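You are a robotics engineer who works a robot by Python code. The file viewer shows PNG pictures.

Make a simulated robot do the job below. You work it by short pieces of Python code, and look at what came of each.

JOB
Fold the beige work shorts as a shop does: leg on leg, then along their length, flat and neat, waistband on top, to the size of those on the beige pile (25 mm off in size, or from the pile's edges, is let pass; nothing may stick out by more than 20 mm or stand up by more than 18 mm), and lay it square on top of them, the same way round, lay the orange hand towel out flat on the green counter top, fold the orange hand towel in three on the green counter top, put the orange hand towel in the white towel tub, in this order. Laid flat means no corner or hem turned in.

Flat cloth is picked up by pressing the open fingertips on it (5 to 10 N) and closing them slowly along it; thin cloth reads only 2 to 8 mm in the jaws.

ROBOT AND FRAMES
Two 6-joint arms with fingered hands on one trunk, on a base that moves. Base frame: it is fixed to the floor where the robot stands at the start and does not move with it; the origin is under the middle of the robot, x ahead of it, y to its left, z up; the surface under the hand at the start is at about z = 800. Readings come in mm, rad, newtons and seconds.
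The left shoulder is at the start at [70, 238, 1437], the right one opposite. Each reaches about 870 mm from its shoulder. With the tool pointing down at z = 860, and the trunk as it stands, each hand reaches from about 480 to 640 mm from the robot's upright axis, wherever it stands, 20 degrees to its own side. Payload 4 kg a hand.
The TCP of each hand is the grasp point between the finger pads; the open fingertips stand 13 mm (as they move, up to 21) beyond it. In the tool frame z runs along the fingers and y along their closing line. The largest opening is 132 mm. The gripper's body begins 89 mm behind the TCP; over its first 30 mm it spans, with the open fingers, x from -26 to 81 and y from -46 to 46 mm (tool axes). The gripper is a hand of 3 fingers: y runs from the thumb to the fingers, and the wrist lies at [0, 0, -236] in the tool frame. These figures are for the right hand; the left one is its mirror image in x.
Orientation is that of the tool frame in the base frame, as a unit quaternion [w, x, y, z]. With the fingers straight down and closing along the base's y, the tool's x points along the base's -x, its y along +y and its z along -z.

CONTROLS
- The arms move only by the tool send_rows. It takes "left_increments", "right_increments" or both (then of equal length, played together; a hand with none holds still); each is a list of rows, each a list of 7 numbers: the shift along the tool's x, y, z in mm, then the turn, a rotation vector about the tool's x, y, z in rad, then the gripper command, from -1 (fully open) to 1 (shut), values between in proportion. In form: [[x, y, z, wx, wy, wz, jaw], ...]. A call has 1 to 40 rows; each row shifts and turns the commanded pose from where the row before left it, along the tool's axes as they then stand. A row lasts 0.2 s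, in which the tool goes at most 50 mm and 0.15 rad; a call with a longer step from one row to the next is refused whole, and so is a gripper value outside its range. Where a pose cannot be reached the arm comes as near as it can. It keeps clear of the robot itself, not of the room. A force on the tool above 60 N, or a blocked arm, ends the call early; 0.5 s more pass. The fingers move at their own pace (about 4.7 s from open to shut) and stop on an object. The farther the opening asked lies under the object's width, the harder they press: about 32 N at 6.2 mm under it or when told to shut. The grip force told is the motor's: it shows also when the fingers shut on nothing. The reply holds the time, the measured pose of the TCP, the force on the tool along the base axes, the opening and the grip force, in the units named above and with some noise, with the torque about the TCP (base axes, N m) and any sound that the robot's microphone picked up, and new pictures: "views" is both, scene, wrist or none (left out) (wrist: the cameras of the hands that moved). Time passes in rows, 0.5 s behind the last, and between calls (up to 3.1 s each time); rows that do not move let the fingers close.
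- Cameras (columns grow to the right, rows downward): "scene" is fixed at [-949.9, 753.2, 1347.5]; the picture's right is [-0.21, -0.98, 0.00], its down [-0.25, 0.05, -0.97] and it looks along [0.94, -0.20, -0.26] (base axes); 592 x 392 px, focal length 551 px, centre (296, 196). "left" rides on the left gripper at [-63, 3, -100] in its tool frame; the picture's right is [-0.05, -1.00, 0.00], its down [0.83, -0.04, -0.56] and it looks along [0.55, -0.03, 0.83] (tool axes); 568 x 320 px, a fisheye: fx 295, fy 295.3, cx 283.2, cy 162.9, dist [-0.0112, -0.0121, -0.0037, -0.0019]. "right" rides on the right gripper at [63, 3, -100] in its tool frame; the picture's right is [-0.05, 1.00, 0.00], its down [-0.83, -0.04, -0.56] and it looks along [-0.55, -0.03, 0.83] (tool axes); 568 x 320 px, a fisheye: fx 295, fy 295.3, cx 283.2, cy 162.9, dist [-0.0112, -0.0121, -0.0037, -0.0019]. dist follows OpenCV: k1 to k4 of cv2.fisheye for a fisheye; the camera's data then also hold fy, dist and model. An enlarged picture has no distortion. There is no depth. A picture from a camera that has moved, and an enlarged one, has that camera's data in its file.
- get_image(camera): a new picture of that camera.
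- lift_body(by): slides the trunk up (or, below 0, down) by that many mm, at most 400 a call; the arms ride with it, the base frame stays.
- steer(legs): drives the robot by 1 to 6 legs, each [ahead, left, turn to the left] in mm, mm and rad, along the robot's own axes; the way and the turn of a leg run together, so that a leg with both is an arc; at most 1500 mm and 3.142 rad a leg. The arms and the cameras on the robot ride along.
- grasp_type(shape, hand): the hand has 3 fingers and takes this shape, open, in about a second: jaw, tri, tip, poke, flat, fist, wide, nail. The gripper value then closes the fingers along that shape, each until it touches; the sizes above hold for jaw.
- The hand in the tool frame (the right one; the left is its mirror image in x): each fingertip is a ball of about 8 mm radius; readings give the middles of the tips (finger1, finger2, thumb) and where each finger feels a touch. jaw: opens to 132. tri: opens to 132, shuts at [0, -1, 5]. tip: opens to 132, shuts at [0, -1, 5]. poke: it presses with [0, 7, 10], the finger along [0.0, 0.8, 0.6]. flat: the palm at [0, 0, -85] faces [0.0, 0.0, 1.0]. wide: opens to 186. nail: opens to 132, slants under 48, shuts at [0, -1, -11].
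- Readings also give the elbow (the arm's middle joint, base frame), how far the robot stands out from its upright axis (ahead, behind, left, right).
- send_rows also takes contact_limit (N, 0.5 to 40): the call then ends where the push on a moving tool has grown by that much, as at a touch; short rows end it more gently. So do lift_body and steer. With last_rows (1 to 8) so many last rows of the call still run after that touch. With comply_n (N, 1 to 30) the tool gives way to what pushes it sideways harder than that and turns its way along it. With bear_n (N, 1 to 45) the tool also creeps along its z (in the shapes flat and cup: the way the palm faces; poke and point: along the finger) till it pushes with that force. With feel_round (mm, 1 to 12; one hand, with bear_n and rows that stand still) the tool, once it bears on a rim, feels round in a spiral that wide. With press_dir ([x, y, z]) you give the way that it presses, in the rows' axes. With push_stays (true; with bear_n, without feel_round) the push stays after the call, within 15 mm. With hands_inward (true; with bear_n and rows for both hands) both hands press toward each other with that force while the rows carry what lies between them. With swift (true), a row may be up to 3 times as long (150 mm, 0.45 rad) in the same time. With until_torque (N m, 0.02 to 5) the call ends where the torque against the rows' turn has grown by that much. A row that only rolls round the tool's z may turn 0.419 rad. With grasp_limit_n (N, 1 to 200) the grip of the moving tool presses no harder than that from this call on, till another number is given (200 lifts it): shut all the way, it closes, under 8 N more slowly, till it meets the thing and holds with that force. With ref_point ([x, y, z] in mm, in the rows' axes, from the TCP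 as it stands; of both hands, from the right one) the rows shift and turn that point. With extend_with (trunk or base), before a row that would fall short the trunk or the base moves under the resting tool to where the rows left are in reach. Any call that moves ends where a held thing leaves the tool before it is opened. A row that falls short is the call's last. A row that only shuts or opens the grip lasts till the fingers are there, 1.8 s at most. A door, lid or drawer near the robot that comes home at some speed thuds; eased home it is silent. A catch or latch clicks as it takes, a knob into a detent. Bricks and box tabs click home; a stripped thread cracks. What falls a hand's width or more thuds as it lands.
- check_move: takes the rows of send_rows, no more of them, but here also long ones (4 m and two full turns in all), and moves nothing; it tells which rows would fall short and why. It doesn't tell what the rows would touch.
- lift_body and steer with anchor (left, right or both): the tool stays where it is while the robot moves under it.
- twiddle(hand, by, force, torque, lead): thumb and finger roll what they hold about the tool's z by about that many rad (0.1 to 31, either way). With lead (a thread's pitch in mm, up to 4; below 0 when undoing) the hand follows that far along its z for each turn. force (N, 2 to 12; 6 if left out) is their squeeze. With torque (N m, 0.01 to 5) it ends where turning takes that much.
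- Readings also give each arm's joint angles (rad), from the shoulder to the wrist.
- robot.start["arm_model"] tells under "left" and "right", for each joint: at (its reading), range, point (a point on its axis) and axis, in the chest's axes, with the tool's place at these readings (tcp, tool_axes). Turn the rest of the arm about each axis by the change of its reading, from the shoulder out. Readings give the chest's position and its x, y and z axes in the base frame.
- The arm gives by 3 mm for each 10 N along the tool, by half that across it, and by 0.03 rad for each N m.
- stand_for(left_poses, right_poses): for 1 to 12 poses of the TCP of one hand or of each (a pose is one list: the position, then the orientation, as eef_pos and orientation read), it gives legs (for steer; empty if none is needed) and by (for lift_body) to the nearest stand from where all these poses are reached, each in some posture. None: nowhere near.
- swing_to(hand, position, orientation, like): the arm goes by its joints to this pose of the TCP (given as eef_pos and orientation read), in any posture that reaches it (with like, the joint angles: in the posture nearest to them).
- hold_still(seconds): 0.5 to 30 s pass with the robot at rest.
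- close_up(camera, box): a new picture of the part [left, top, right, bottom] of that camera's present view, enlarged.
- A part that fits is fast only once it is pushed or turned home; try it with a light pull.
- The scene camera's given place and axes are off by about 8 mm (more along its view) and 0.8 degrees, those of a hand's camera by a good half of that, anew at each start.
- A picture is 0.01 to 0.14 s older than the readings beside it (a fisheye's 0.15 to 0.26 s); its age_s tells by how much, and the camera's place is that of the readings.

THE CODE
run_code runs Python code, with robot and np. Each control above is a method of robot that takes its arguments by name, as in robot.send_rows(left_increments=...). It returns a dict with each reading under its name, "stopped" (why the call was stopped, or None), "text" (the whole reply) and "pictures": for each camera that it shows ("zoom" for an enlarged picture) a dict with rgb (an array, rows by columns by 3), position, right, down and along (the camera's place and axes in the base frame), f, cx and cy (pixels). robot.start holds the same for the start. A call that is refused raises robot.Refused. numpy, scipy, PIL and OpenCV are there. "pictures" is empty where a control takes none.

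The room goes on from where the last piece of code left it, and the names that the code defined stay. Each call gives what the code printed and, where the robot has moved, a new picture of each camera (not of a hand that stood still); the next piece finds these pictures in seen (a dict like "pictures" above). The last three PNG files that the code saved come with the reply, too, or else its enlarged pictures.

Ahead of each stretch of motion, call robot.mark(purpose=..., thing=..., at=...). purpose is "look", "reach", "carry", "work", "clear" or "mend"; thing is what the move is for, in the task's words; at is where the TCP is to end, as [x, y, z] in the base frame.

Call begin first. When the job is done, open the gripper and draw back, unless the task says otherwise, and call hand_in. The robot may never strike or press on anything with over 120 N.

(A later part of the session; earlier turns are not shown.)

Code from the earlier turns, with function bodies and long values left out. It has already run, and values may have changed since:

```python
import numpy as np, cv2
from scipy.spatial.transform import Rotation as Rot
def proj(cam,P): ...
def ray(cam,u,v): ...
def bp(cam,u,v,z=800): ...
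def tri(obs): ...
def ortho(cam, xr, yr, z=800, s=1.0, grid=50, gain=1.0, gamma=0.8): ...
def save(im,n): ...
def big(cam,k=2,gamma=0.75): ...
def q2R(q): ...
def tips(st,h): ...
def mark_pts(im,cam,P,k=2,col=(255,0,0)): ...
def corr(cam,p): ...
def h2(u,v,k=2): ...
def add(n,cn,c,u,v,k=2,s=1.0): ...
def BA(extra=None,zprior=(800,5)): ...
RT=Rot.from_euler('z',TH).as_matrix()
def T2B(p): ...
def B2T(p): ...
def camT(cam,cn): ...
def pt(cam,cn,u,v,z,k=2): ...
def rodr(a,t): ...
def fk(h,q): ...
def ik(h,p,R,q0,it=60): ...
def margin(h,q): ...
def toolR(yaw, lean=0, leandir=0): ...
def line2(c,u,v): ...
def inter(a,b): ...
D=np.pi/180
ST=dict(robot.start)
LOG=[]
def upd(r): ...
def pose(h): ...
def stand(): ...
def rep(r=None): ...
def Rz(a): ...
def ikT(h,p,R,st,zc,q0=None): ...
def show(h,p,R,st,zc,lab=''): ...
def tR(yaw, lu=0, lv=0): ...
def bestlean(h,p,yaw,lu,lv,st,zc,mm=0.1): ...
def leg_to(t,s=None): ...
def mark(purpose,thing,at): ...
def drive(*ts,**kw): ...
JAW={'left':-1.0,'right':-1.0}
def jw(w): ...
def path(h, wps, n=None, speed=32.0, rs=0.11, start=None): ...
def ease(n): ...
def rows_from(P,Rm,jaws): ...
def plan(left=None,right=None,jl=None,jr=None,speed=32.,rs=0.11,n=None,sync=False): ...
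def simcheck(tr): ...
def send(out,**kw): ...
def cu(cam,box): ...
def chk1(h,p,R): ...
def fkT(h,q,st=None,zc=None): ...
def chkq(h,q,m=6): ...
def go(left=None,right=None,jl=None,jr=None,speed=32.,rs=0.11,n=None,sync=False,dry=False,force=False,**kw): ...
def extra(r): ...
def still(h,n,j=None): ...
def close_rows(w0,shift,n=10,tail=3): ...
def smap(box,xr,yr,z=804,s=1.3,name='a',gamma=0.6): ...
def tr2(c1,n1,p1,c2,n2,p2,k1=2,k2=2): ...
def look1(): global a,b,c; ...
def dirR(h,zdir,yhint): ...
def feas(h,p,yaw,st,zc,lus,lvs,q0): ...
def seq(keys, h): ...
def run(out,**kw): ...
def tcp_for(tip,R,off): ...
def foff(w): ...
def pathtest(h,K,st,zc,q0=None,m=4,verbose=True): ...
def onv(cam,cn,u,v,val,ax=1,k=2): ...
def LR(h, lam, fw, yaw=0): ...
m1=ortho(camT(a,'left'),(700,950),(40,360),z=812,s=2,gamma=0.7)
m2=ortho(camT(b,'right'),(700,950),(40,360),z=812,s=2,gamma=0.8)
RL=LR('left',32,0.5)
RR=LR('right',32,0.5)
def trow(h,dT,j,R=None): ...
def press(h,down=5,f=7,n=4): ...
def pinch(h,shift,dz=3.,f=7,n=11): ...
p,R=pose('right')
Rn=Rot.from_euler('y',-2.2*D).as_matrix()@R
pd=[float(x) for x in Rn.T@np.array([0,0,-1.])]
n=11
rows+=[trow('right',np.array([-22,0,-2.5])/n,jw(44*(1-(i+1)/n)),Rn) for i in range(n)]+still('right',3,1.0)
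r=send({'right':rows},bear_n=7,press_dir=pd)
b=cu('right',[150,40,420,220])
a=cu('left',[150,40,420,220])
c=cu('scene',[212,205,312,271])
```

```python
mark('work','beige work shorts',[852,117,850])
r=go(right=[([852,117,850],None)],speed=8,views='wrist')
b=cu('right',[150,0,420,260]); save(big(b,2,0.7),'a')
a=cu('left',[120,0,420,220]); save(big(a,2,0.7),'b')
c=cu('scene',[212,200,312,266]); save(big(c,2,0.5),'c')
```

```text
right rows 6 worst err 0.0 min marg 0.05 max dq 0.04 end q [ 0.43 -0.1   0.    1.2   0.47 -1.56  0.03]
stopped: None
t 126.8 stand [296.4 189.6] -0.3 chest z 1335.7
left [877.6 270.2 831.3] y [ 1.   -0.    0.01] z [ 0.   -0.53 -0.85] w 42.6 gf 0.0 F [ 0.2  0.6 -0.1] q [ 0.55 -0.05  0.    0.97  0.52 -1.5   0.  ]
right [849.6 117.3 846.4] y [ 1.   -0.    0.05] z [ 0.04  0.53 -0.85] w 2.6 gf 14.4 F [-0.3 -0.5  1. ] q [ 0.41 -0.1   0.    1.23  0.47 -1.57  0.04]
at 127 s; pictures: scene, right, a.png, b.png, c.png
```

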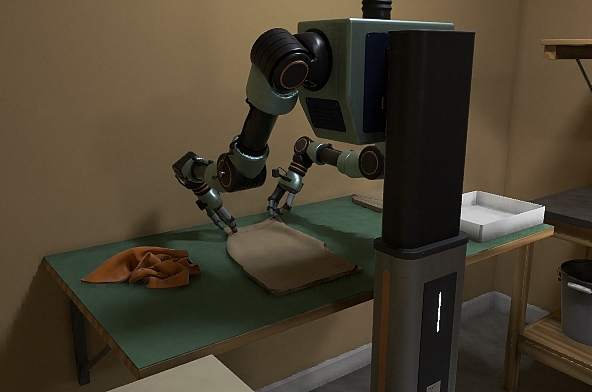

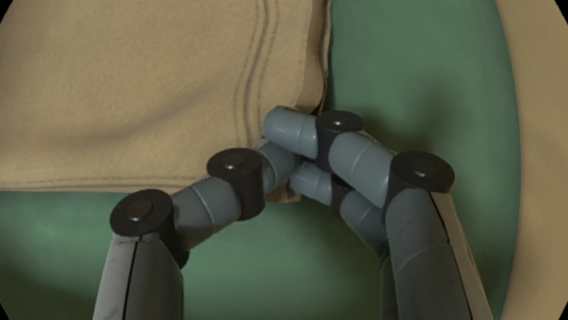

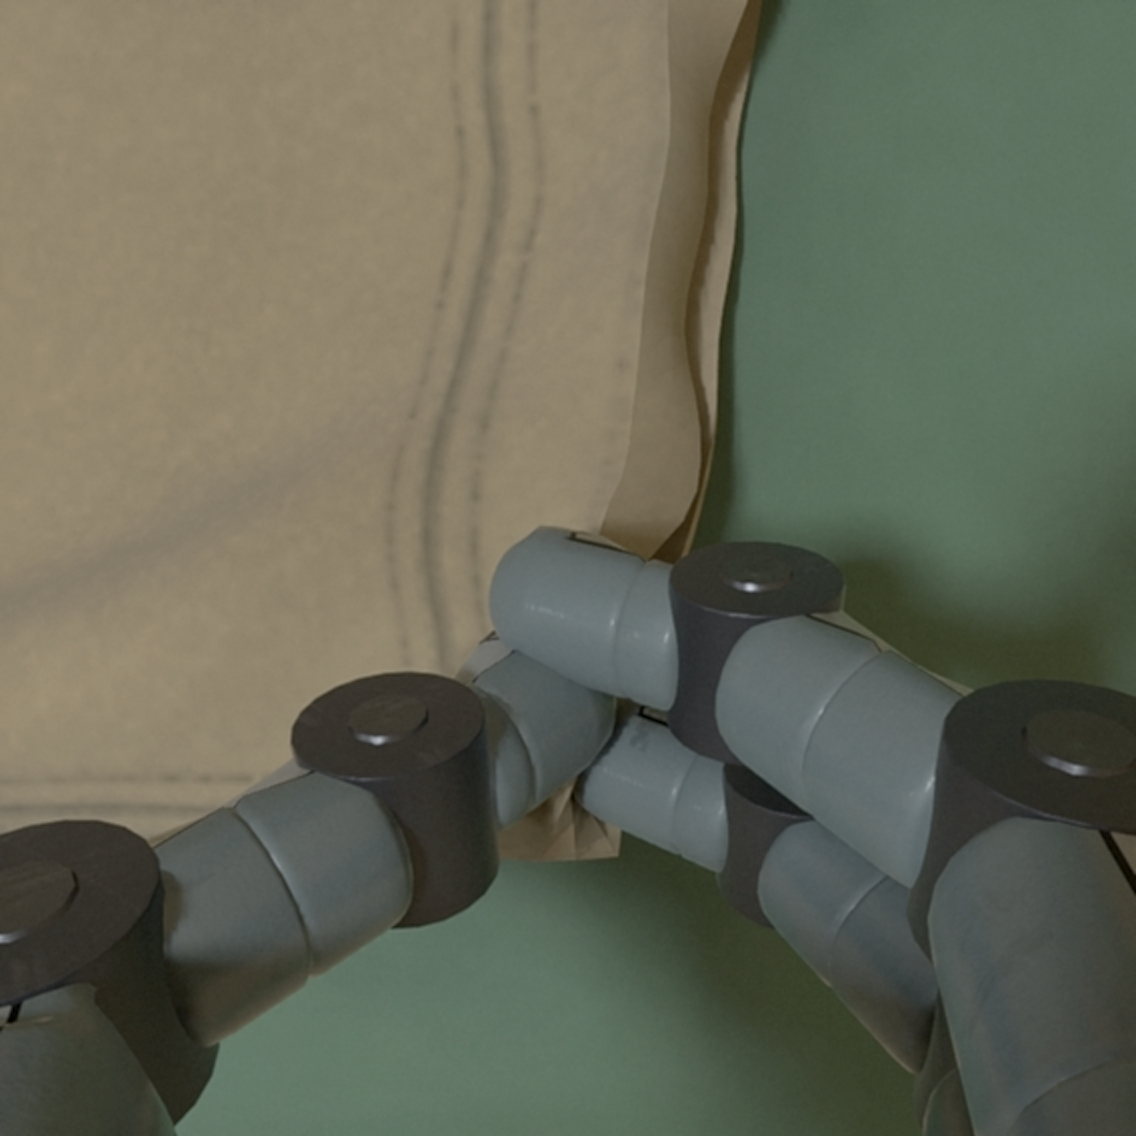

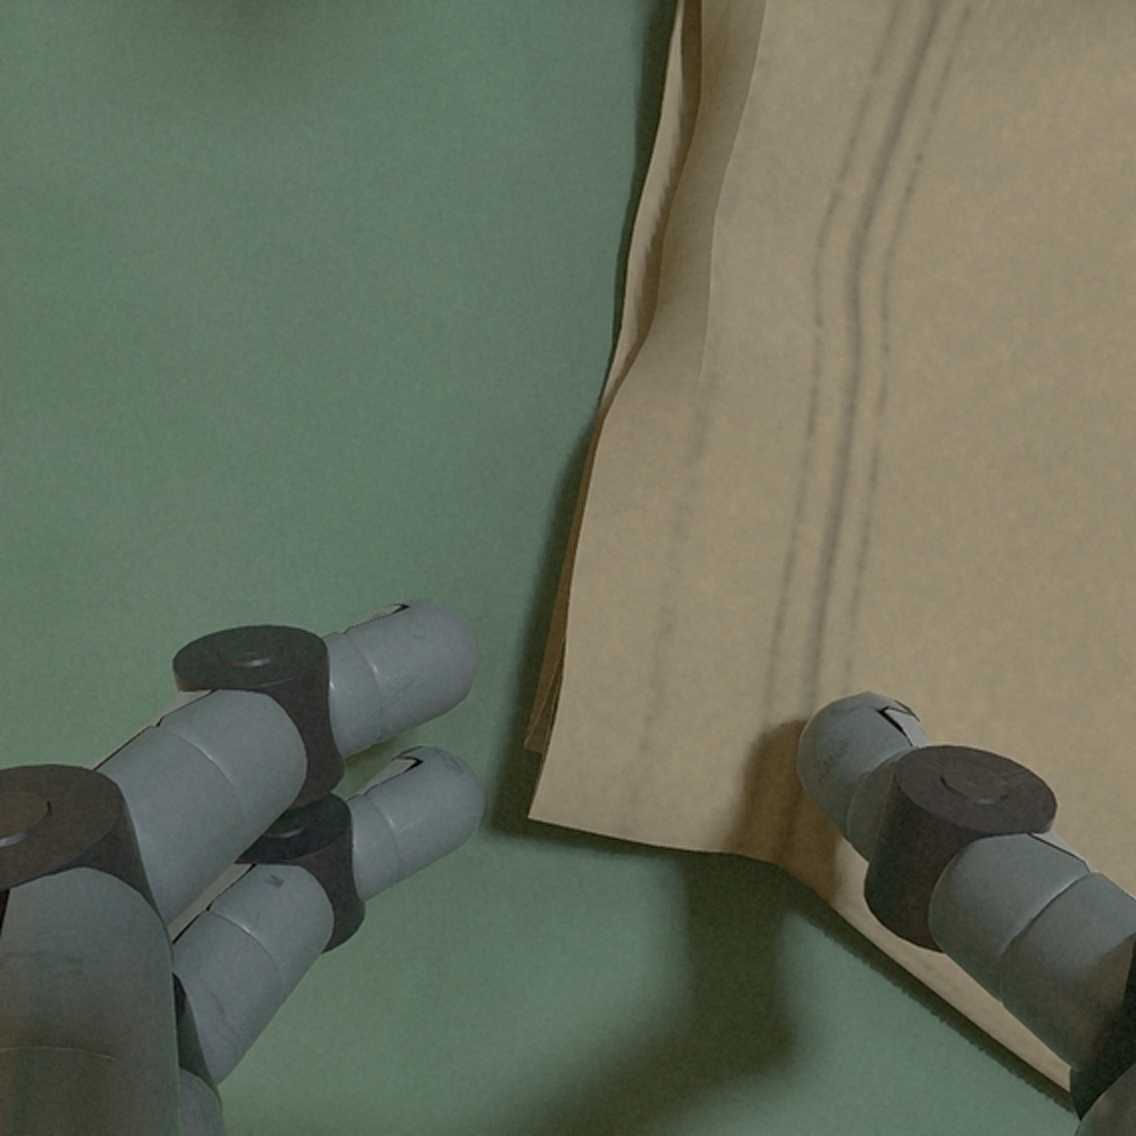

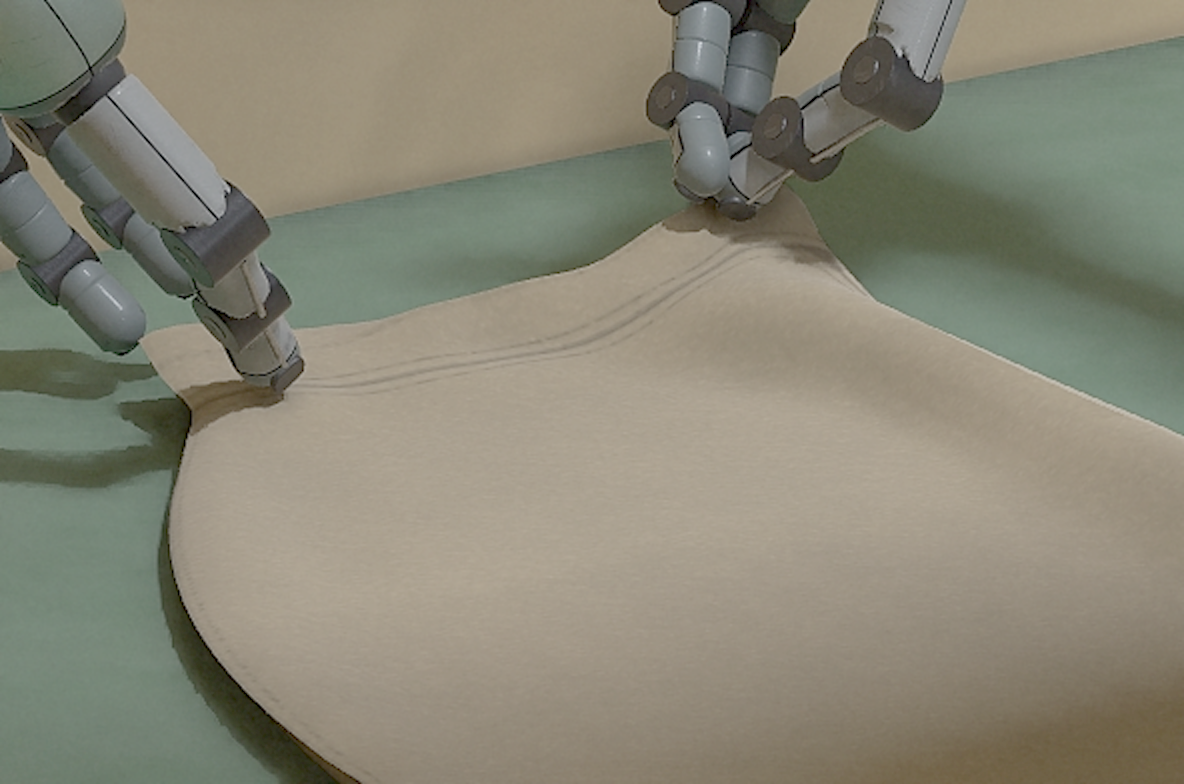

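```python
mark('work','beige work shorts',[822,132,902])
r=go(right=[([838,124,880],LR('right',34,10)),([822,132,902],LR('right',36,18))],left=[([876,268,850],LR('left',32,0)),([872,262,868],LR('left',33,0))],speed=9,sync=True)
b=cu('right',[100,0,470,260]); save(big(b,2,0.7),'a')
a=cu('left',[100,0,470,260]); save(big(a,2,0.7),'b')
c=cu('scene',[205,185,315,258]); save(big(c,2,0.5),'c')
```

```text
left rows 11 worst err 0.0 min marg 0.08 max dq 0.02 end q [ 0.54 -0.07  0.    1.08  0.52 -1.6   0.06]
right rows 11 worst err 0.0 min marg 0.01 max dq 0.06 end q [ 0.19 -0.14  0.    1.65  0.49 -1.54 -0.04]
stopped: None
t 129.5 stand [296.4 189.6] -0.3 chest z 1335.7
left [872.2 261.5 867.4] y [ 1.   -0.    0.01] z [ 0.   -0.54 -0.84] w 42.6 gf 0.0 F [ 0.2  0.7 -0.1] q [ 0.52 -0.07  0.    1.13  0.51 -1.61  0.07]
right [822.  132.1 902. ] y [0.95 0.   0.31] z [ 0.25  0.59 -0.77] w 2.3 gf 14.6 F [-0.6 -0.1  0.1] q [ 0.17 -0.14  0.    1.67  0.49 -1.55 -0.04]
at 130 s; pictures: scene, right, left, a.png, b.png, c.png
```

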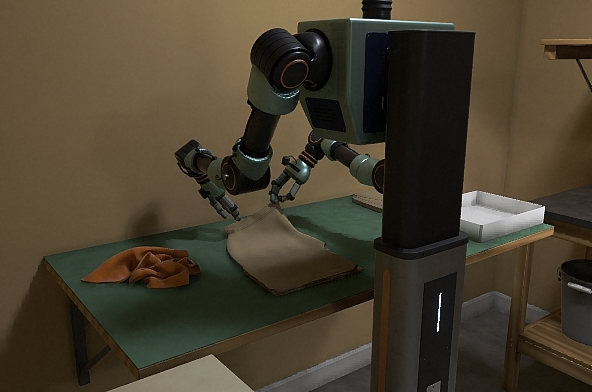

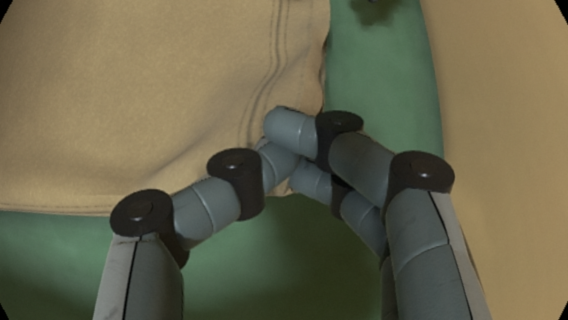

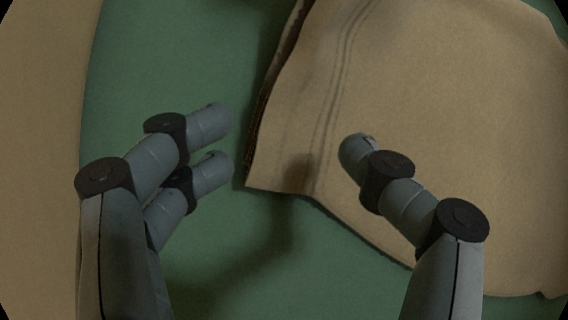

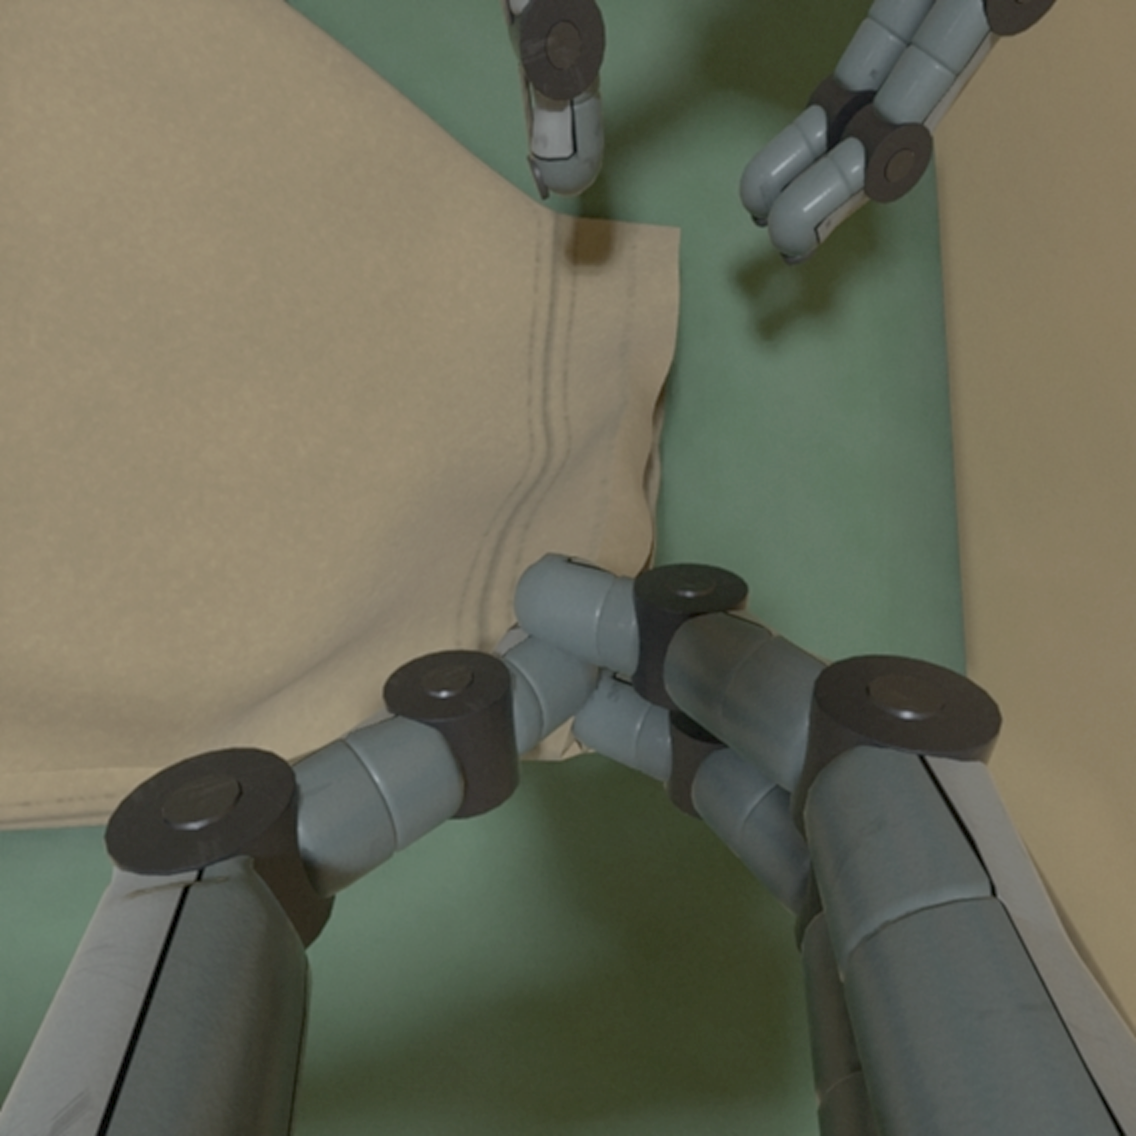

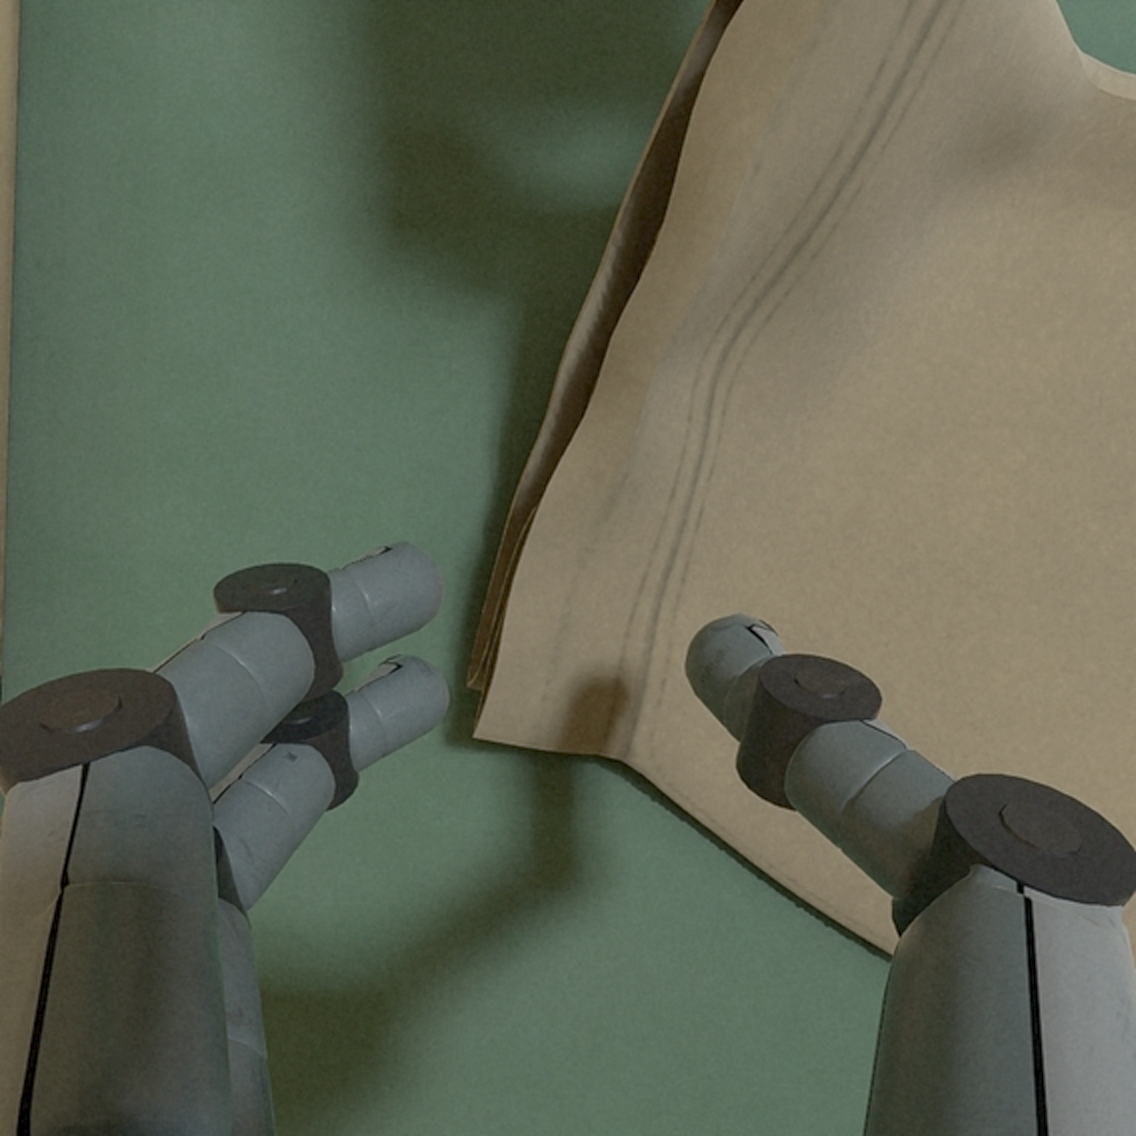

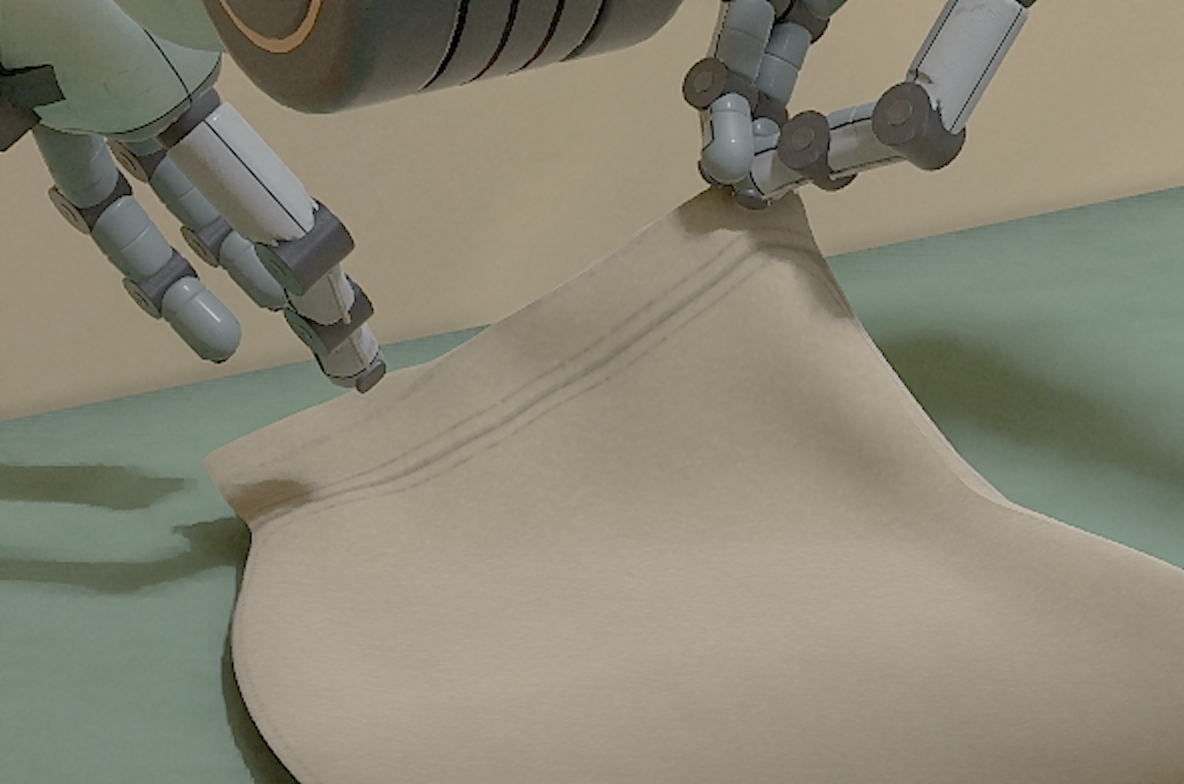

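```python
def curve3(c1,n1,P1,c2,n2,P2,k1=2,k2=2):
    C1,C2=camT(c1,n1),camT(c2,n2); P2=np.array(P2,float)
    t=np.r_[0,np.cumsum(np.linalg.norm(np.diff(P2,axis=0),axis=1))]; s=np.linspace(0,t[-1],300)
    Q=np.stack([np.interp(s,t,P2[:,0]),np.interp(s,t,P2[:,1])],1); out=[]
    for p in P1:
        res=[tri([(C1,*h2(*p,k1)),(C2,*h2(*q,k2))]) for q in Q]
        i=int(np.argmin([e[0] for _,e in res])); out.append(np.r_[res[i][0],res[i][1][0]])
    return np.round(out,1)
print(curve3(a,'left',[(635,752),(655,620),(690,500),(705,420),(722,350),(790,260),(860,160)],c,'scene',[(252,522),(330,493),(405,475),(520,412),(610,355),(700,290),(765,245)]))
print(curve3(a,'left',[(473,738),(505,620),(535,515),(585,410),(620,310),(665,220),(690,110)],c,'scene',[(204,461),(280,425),(360,390),(430,362),(490,325),(600,258),(710,190)]))
print(tr2(a,'left',(473,738),b,'right',(680,228)),tr2(a,'left',(630,757),b,'right',(550,212)))
```

```text
[[853.  281.4 816.4   0.1]
 [850.1 247.5 821.    0.1]
 [844.6 219.6 828.9   0.1]
 [843.2 202.8 834.7   0.1]
 [841.4 189.5 840.5   0. ]
 [831.1 176.1 851.7   0.1]
 [822.7 164.1 862.5   0.1]]
[[893.3 277.8 822.7   1.3]
 [886.8 250.2 831.7   0. ]
 [880.8 227.3 839.2   0. ]
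 [871.1 207.3 848.2   0. ]
 [865.6 191.3 857.2   0.1]
 [858.9 179.1 865.5   0.1]
 [856.5 164.9 872.    0.1]]
(array([892.3, 279.3, 826.6]), 1.5) (array([852.3, 283.9, 816.7]), 2.3)
at 130 s; pictures: none, as the robot has not moved
```

```python
RL=LR('left',39,-10); P=np.array([857,208,834.]); p=P-4*RL[:,2]; print(p)
mark('reach','beige work shorts',p)
r=go(left=[([869,232,862],LR('left',37,-6)),(p,RL)],jl=jw(50),speed=10,views='wrist')
b=cu('right',[100,0,470,260]); save(big(b,2,0.7),'a')
a=cu('left',[150,20,420,240]); save(big(a,2,0.7),'b')
c=cu('scene',[205,185,315,258]); save(big(c,2,0.5),'c')
```

```text
[857.54  210.517 837.061]
left rows 10 worst err 0.0 min marg 0.04 max dq 0.06 end q [ 0.67 -0.11  0.    0.7   0.61 -1.5   0.06]
stopped: None
t 132.0 stand [296.4 189.6] -0.3 chest z 1335.7
left [857.3 210.  837.2] y [ 0.98 -0.   -0.18] z [-0.14 -0.63 -0.76] w 48.4 gf 0.0 F [ 0.4  0.6 -0.2] q [ 0.64 -0.11  0.    0.76  0.61 -1.53  0.07]
right [821.9 132.  902. ] y [0.95 0.   0.31] z [ 0.25  0.59 -0.77] w 0.6 gf 14.7 F [-0.4 -0.2  0.2] q [ 0.17 -0.14  0.    1.68  0.49 -1.55 -0.04]
at 132 s; pictures: scene, left, a.png, b.png, c.png
```

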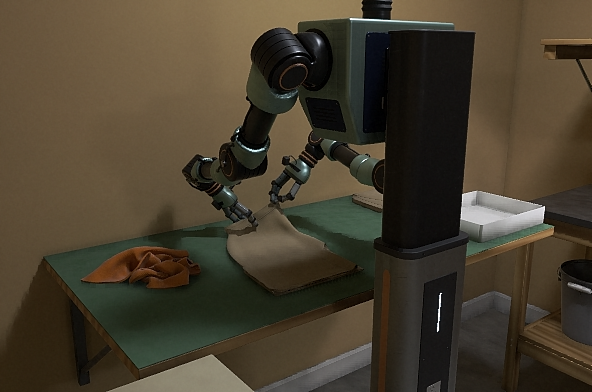

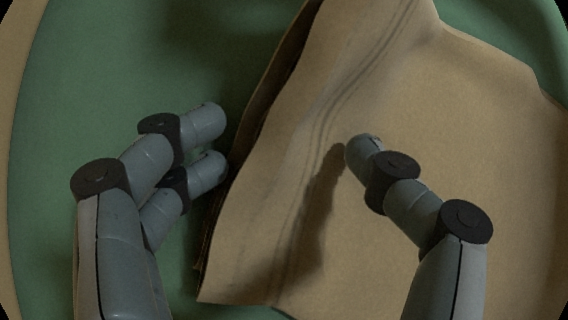

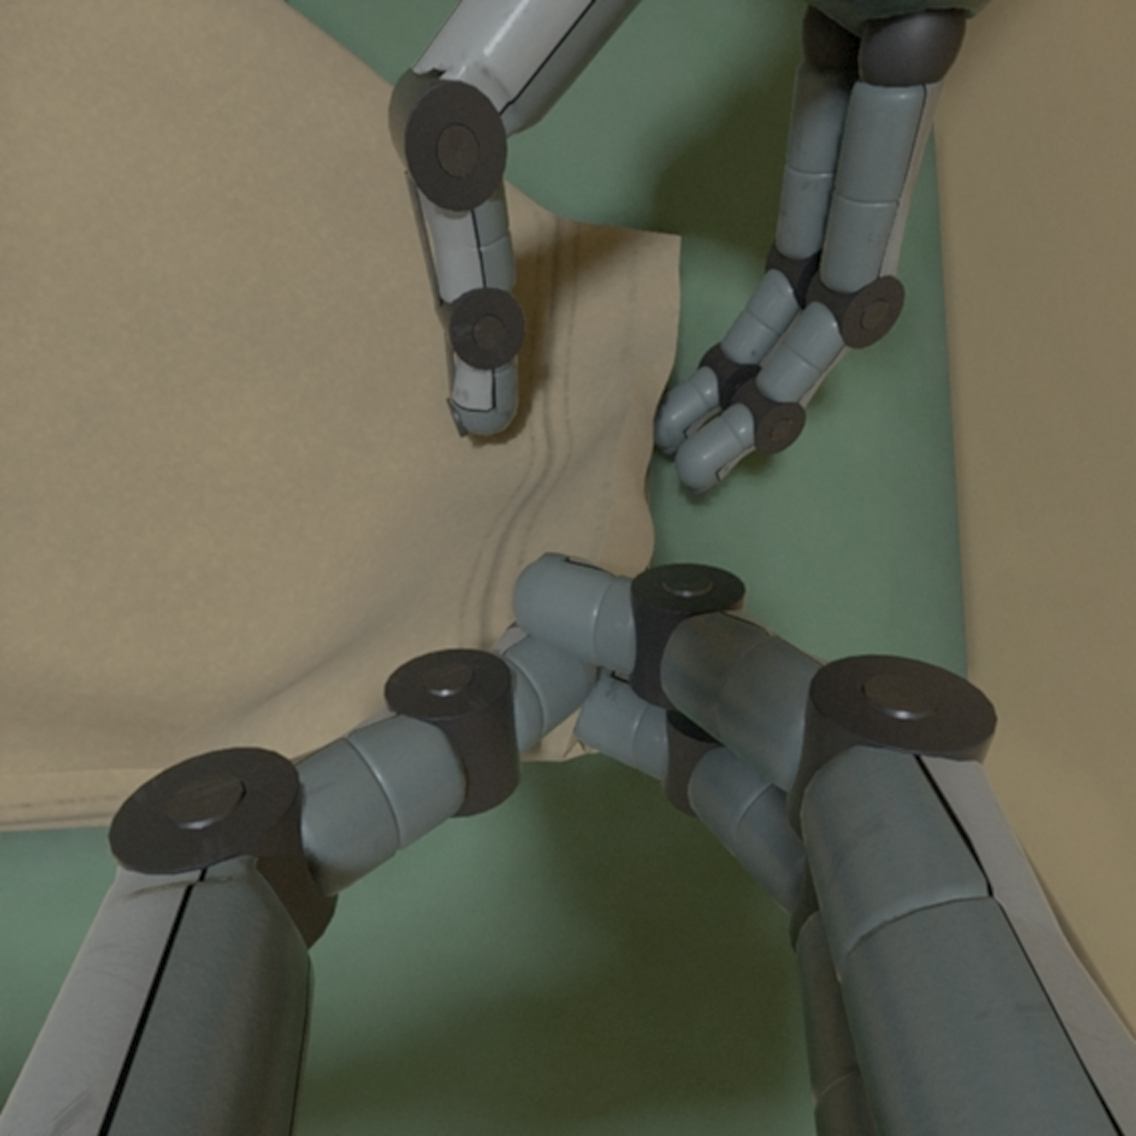

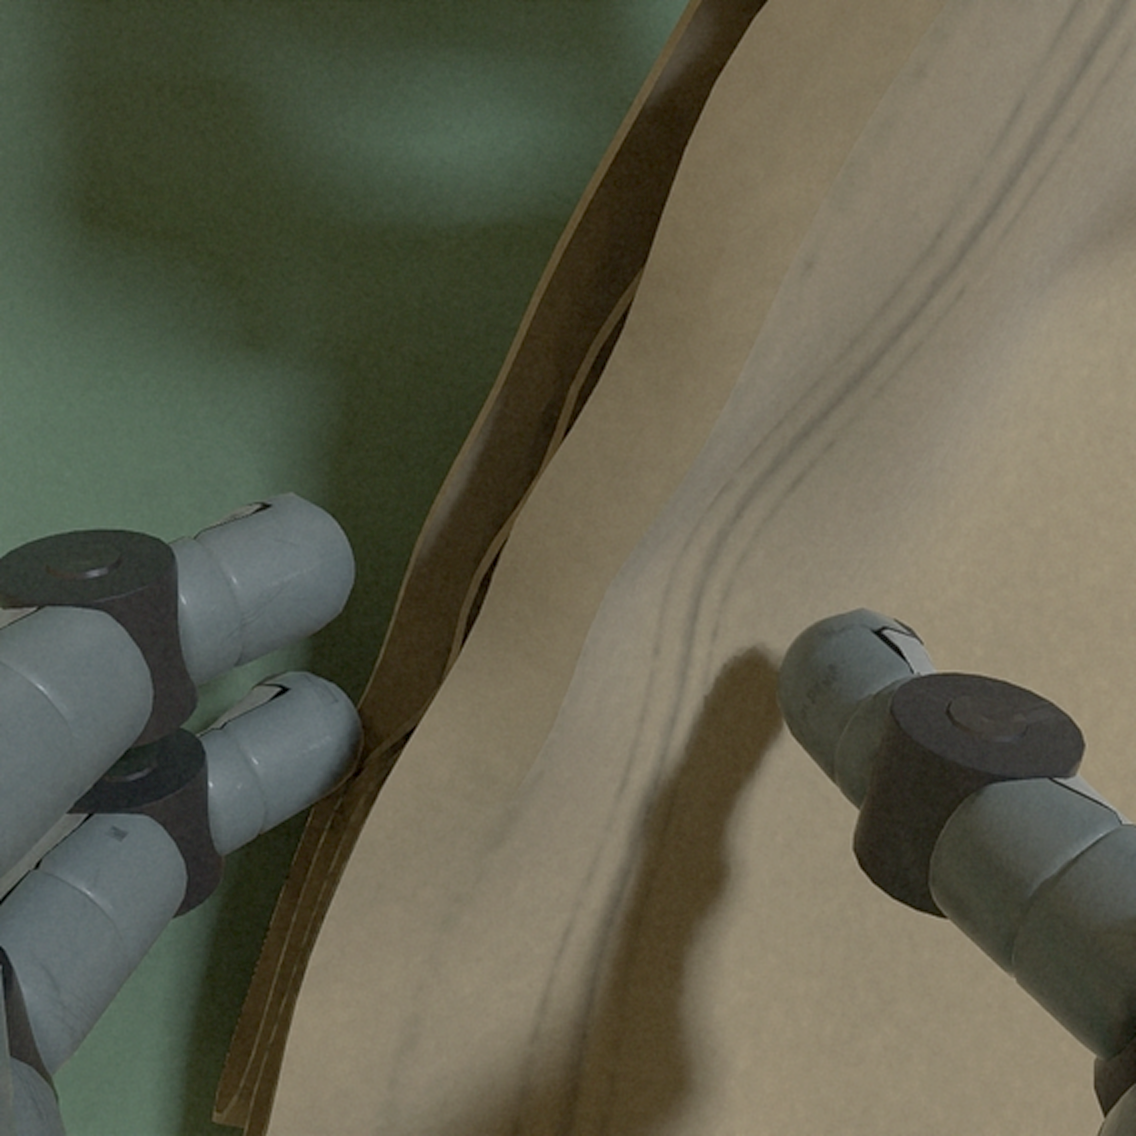

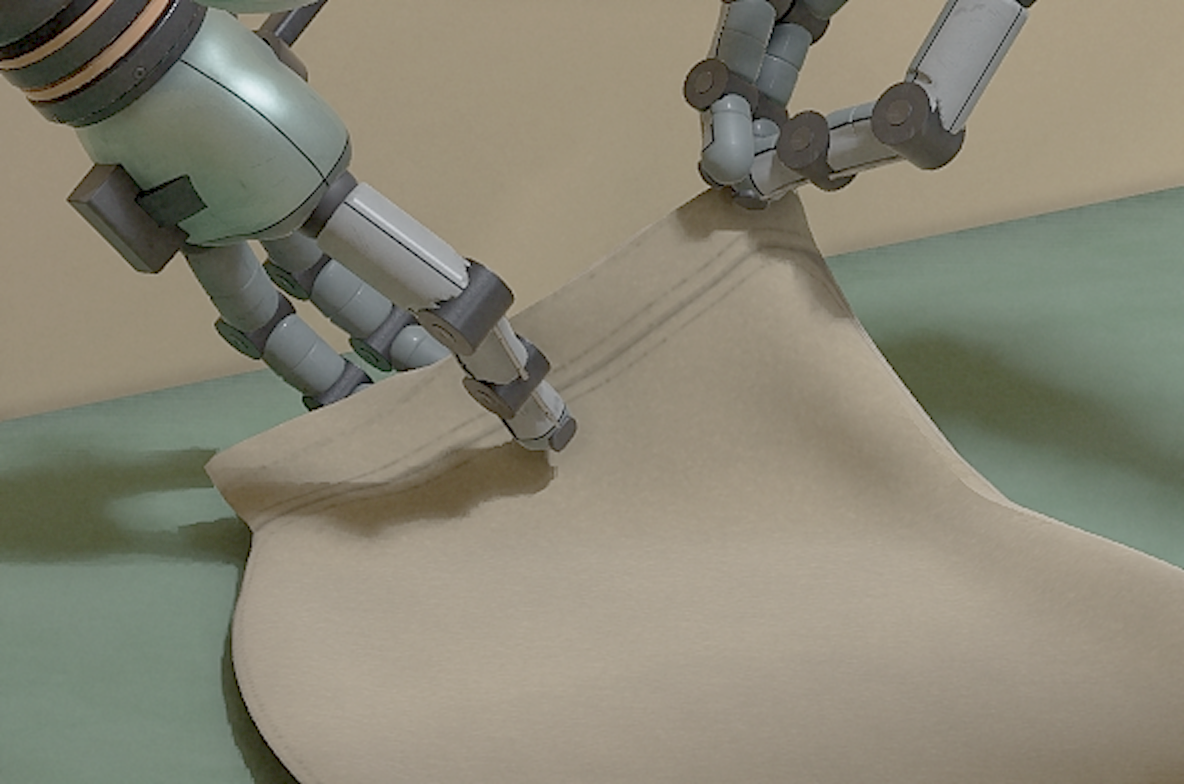

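```python
import re,json
def parse(txt,key):
    m=re.search('^'+re.escape(key)+r': (.*)$',txt,re.M); return json.loads(m.group(1))
def recam(cam,h,txt_now,txt_then):
    p1,R1=np.array(parse(txt_now,h+'_eef_pos')),q2R(parse(txt_now,h+'_orientation')); p0,R0=np.array(parse(txt_then,h+'_eef_pos')),q2R(parse(txt_then,h+'_orientation'))
    c=dict(cam); c['position']=p0+R0@R1.T@(cam['position']-p1)
    for k in ('right','down','along'): c[k]=R0@R1.T@cam[k]
    return c
a_same=cu('left',[100,0,470,260]); a_old=recam(a_same,'left',LOG[-1],LOG[-2])
old=[(468,686),(485,600),(515,490),(550,395),(575,320),(630,185),(710,0)]
print(curve3(a,'left',[(215,1118),(262,950),(310,812),(365,690),(400,595),(430,515),(495,385),(560,240)],a_old,'left',old))
print(tips(ST,'left')@RT)
```

```text
[[895.8 261.4 817.5   0. ]
 [890.8 239.9 829.    0. ]
 [886.4 224.2 835.6   0. ]
 [881.3 211.5 844.    0. ]
 [878.2 200.8 842.3   0.1]
 [875.6 192.5 844.7   0. ]
 [870.4 181.1 853.2   0. ]
 [864.7 165.7 854.4   0. ]]
[[890.759 196.553 834.342]
 [888.287 215.634 819.652]
 [823.17  208.431 839.614]]
at 132 s; pictures: 269_zoom.png
```

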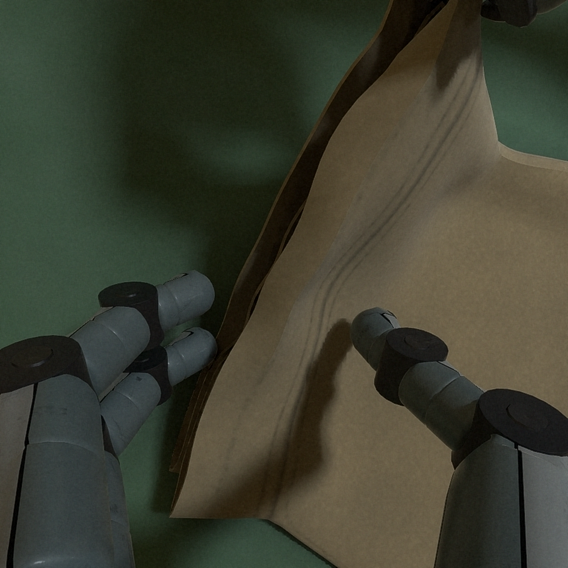

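```python
mark('reach','beige work shorts',[853,205,830])
r=go(left=[([853,204,830],LR('left',41,-10))],right=[([812,133,924],LR('right',38,22))],speed=7,views='none')
b=cu('right',[100,0,470,260]); save(big(b,2,0.7),'a')
a=cu('left',[150,20,420,240]); save(big(a,2,0.55),'b')
c=cu('scene',[205,185,315,258]); save(big(c,2,0.5),'c')
```

```text
left rows 5 worst err 0.0 min marg 0.04 max dq 0.01 end q [ 0.66 -0.11  0.    0.68  0.64 -1.47  0.04]
right rows 5 worst err 0.0 min marg 0.01 max dq 0.03 end q [ 0.13 -0.14  0.    1.76  0.53 -1.54 -0.06]
stopped: None
t 133.6 stand [296.4 189.6] -0.3 chest z 1335.7
left [853.  204.6 830.5] y [ 0.98  0.   -0.17] z [-0.13 -0.65 -0.75] w 48.7 gf 0.1 F [0.2 0.7 0.6] q [ 0.62 -0.11  0.    0.77  0.62 -1.51  0.06]
right [812.  133.9 924.3] y [ 0.93 -0.    0.37] z [ 0.3   0.62 -0.73] w 0.3 gf 21.9 F [-0.3 -0.3  0.1] q [ 0.12 -0.14  0.    1.79  0.53 -1.55 -0.06]
at 134 s; pictures: scene, right, left, a.png, b.png, c.png
```

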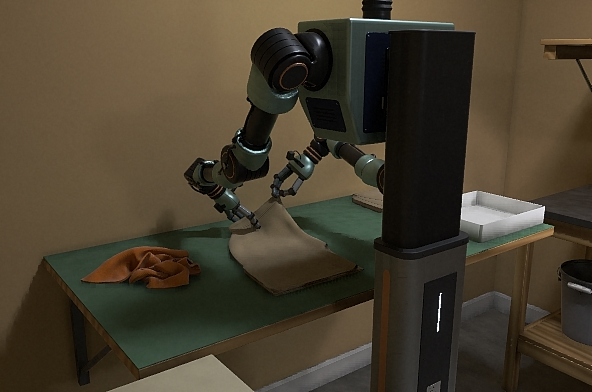

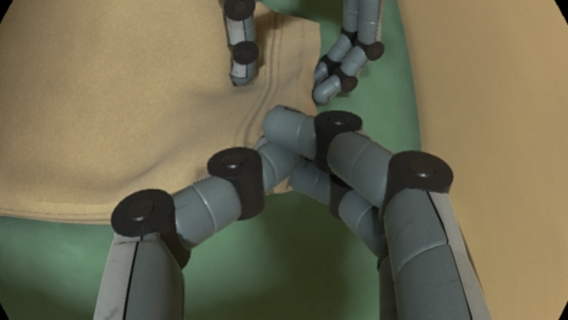

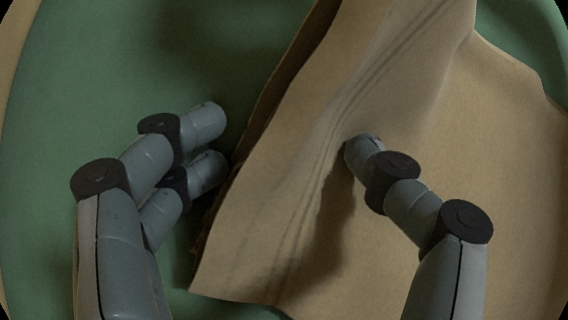

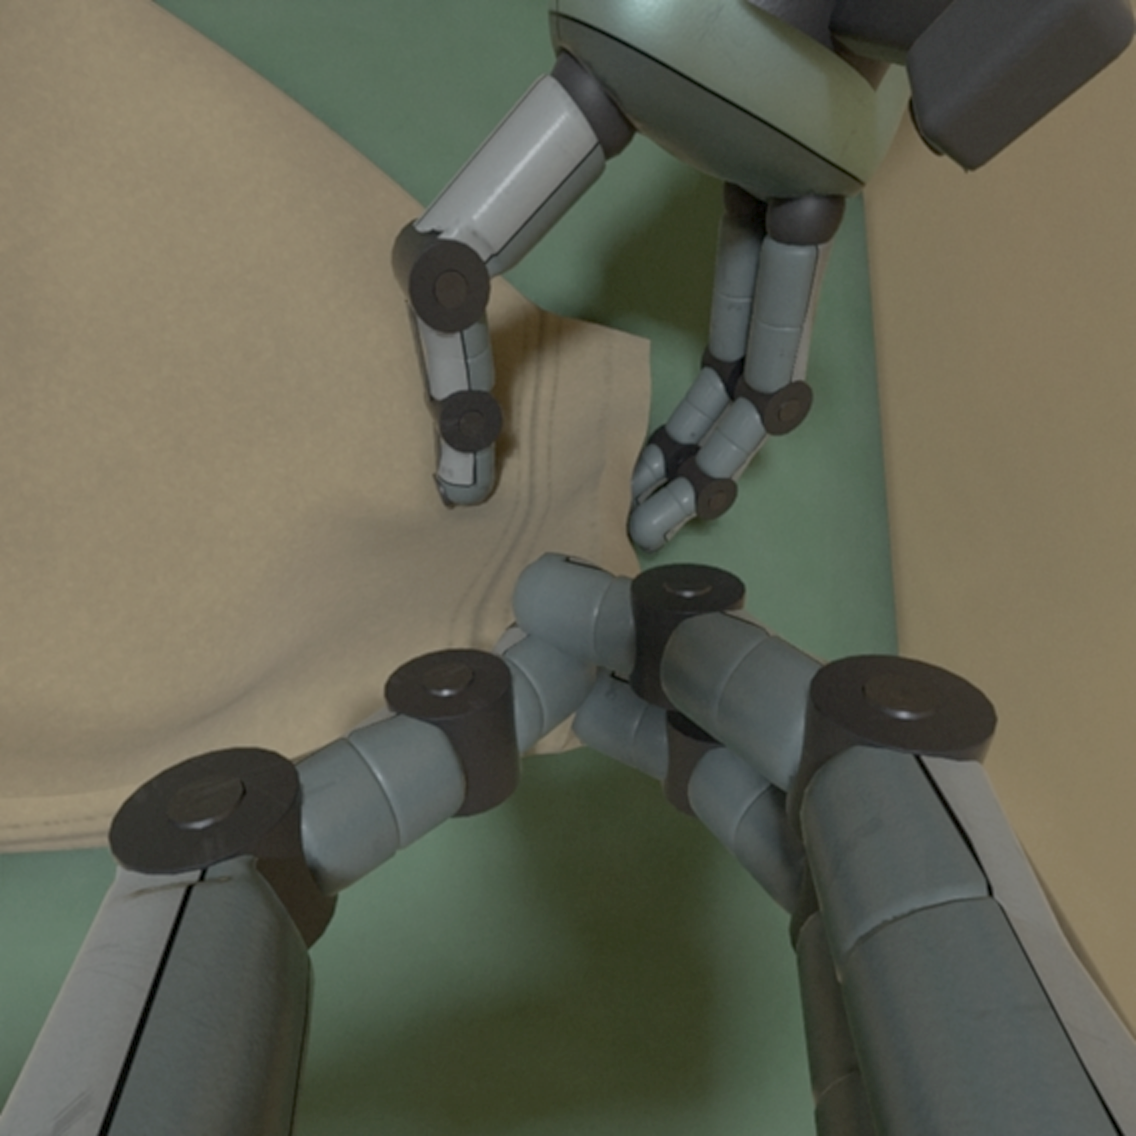

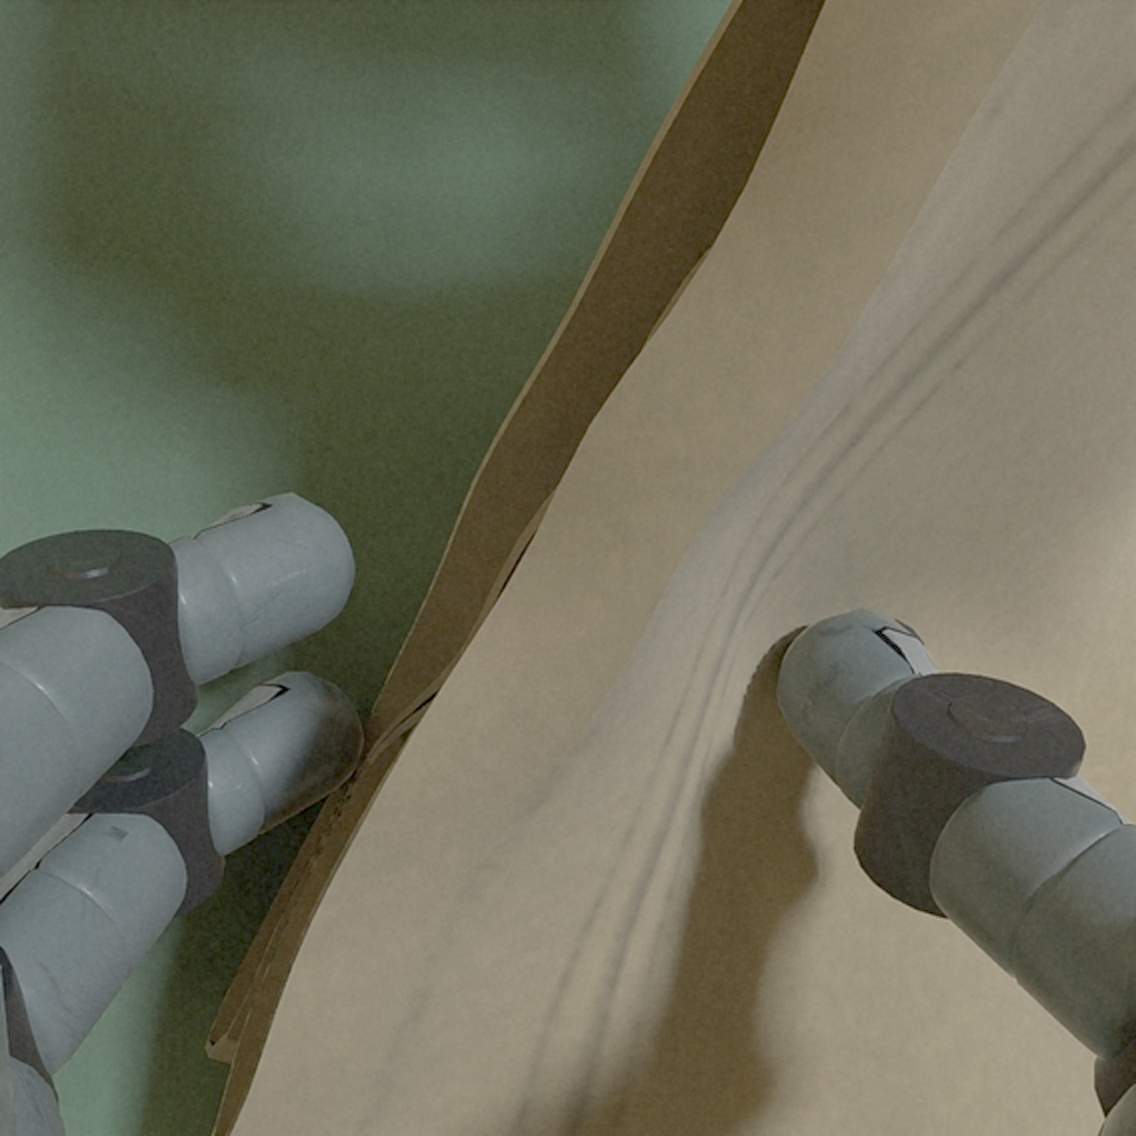

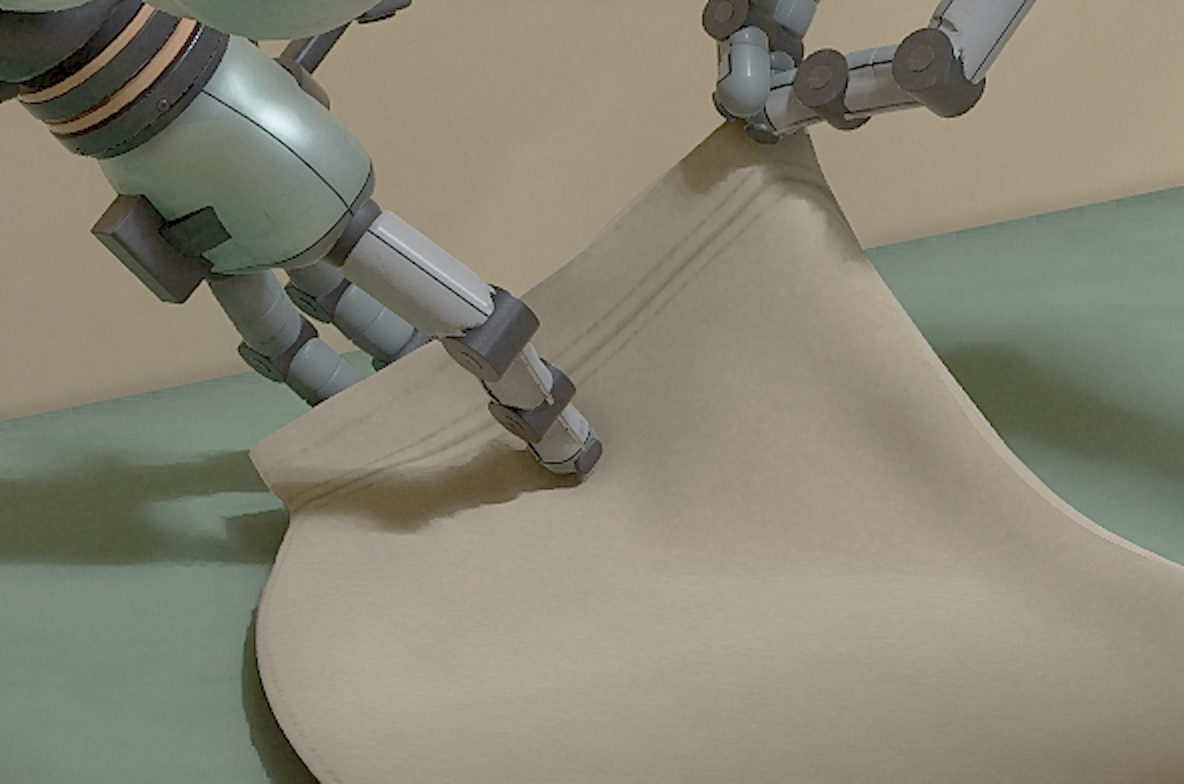

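```python
mark('work','beige work shorts',[853,205,836])
L=seq([(None,None,30,4),([853,205,836],None,0,7),(None,None,0,2)],'left')
r=run({'left':L}); print(ST['left_fingertips'])
b=cu('right',[100,0,470,260]); save(big(b,2,0.7),'a')
a=cu('left',[150,20,420,240]); save(big(a,2,0.55),'b')
c=cu('scene',[205,185,315,258]); save(big(c,2,0.5),'c')
```

```text
stopped: None
t 137.2 stand [296.4 189.6] -0.3 chest z 1335.7
left [852.9 204.7 835.5] y [ 0.98  0.   -0.17] z [-0.13 -0.65 -0.75] w 11.6 gf 32.1 F [-0.1  1.3 -0.1] q [ 0.61 -0.12  0.    0.8   0.62 -1.52  0.08]
right [812.4 133.2 924.1] y [ 0.93 -0.    0.37] z [ 0.29  0.62 -0.73] w 0.0 gf 31.6 F [-0.2 -0.5  0.2] q [ 0.12 -0.14  0.    1.78  0.53 -1.55 -0.06]
  >> left_mean force: [-0.51, 0.8, -0.28]
  >> right_mean force: [-0.05, -0.56, 0.27]
[[-12.1, 8.7, 2.8], [11.7, 8.8, 3.1], [-0.1, -9.3, 1.9]]
at 138 s; pictures: scene, left, a.png, b.png, c.png
```

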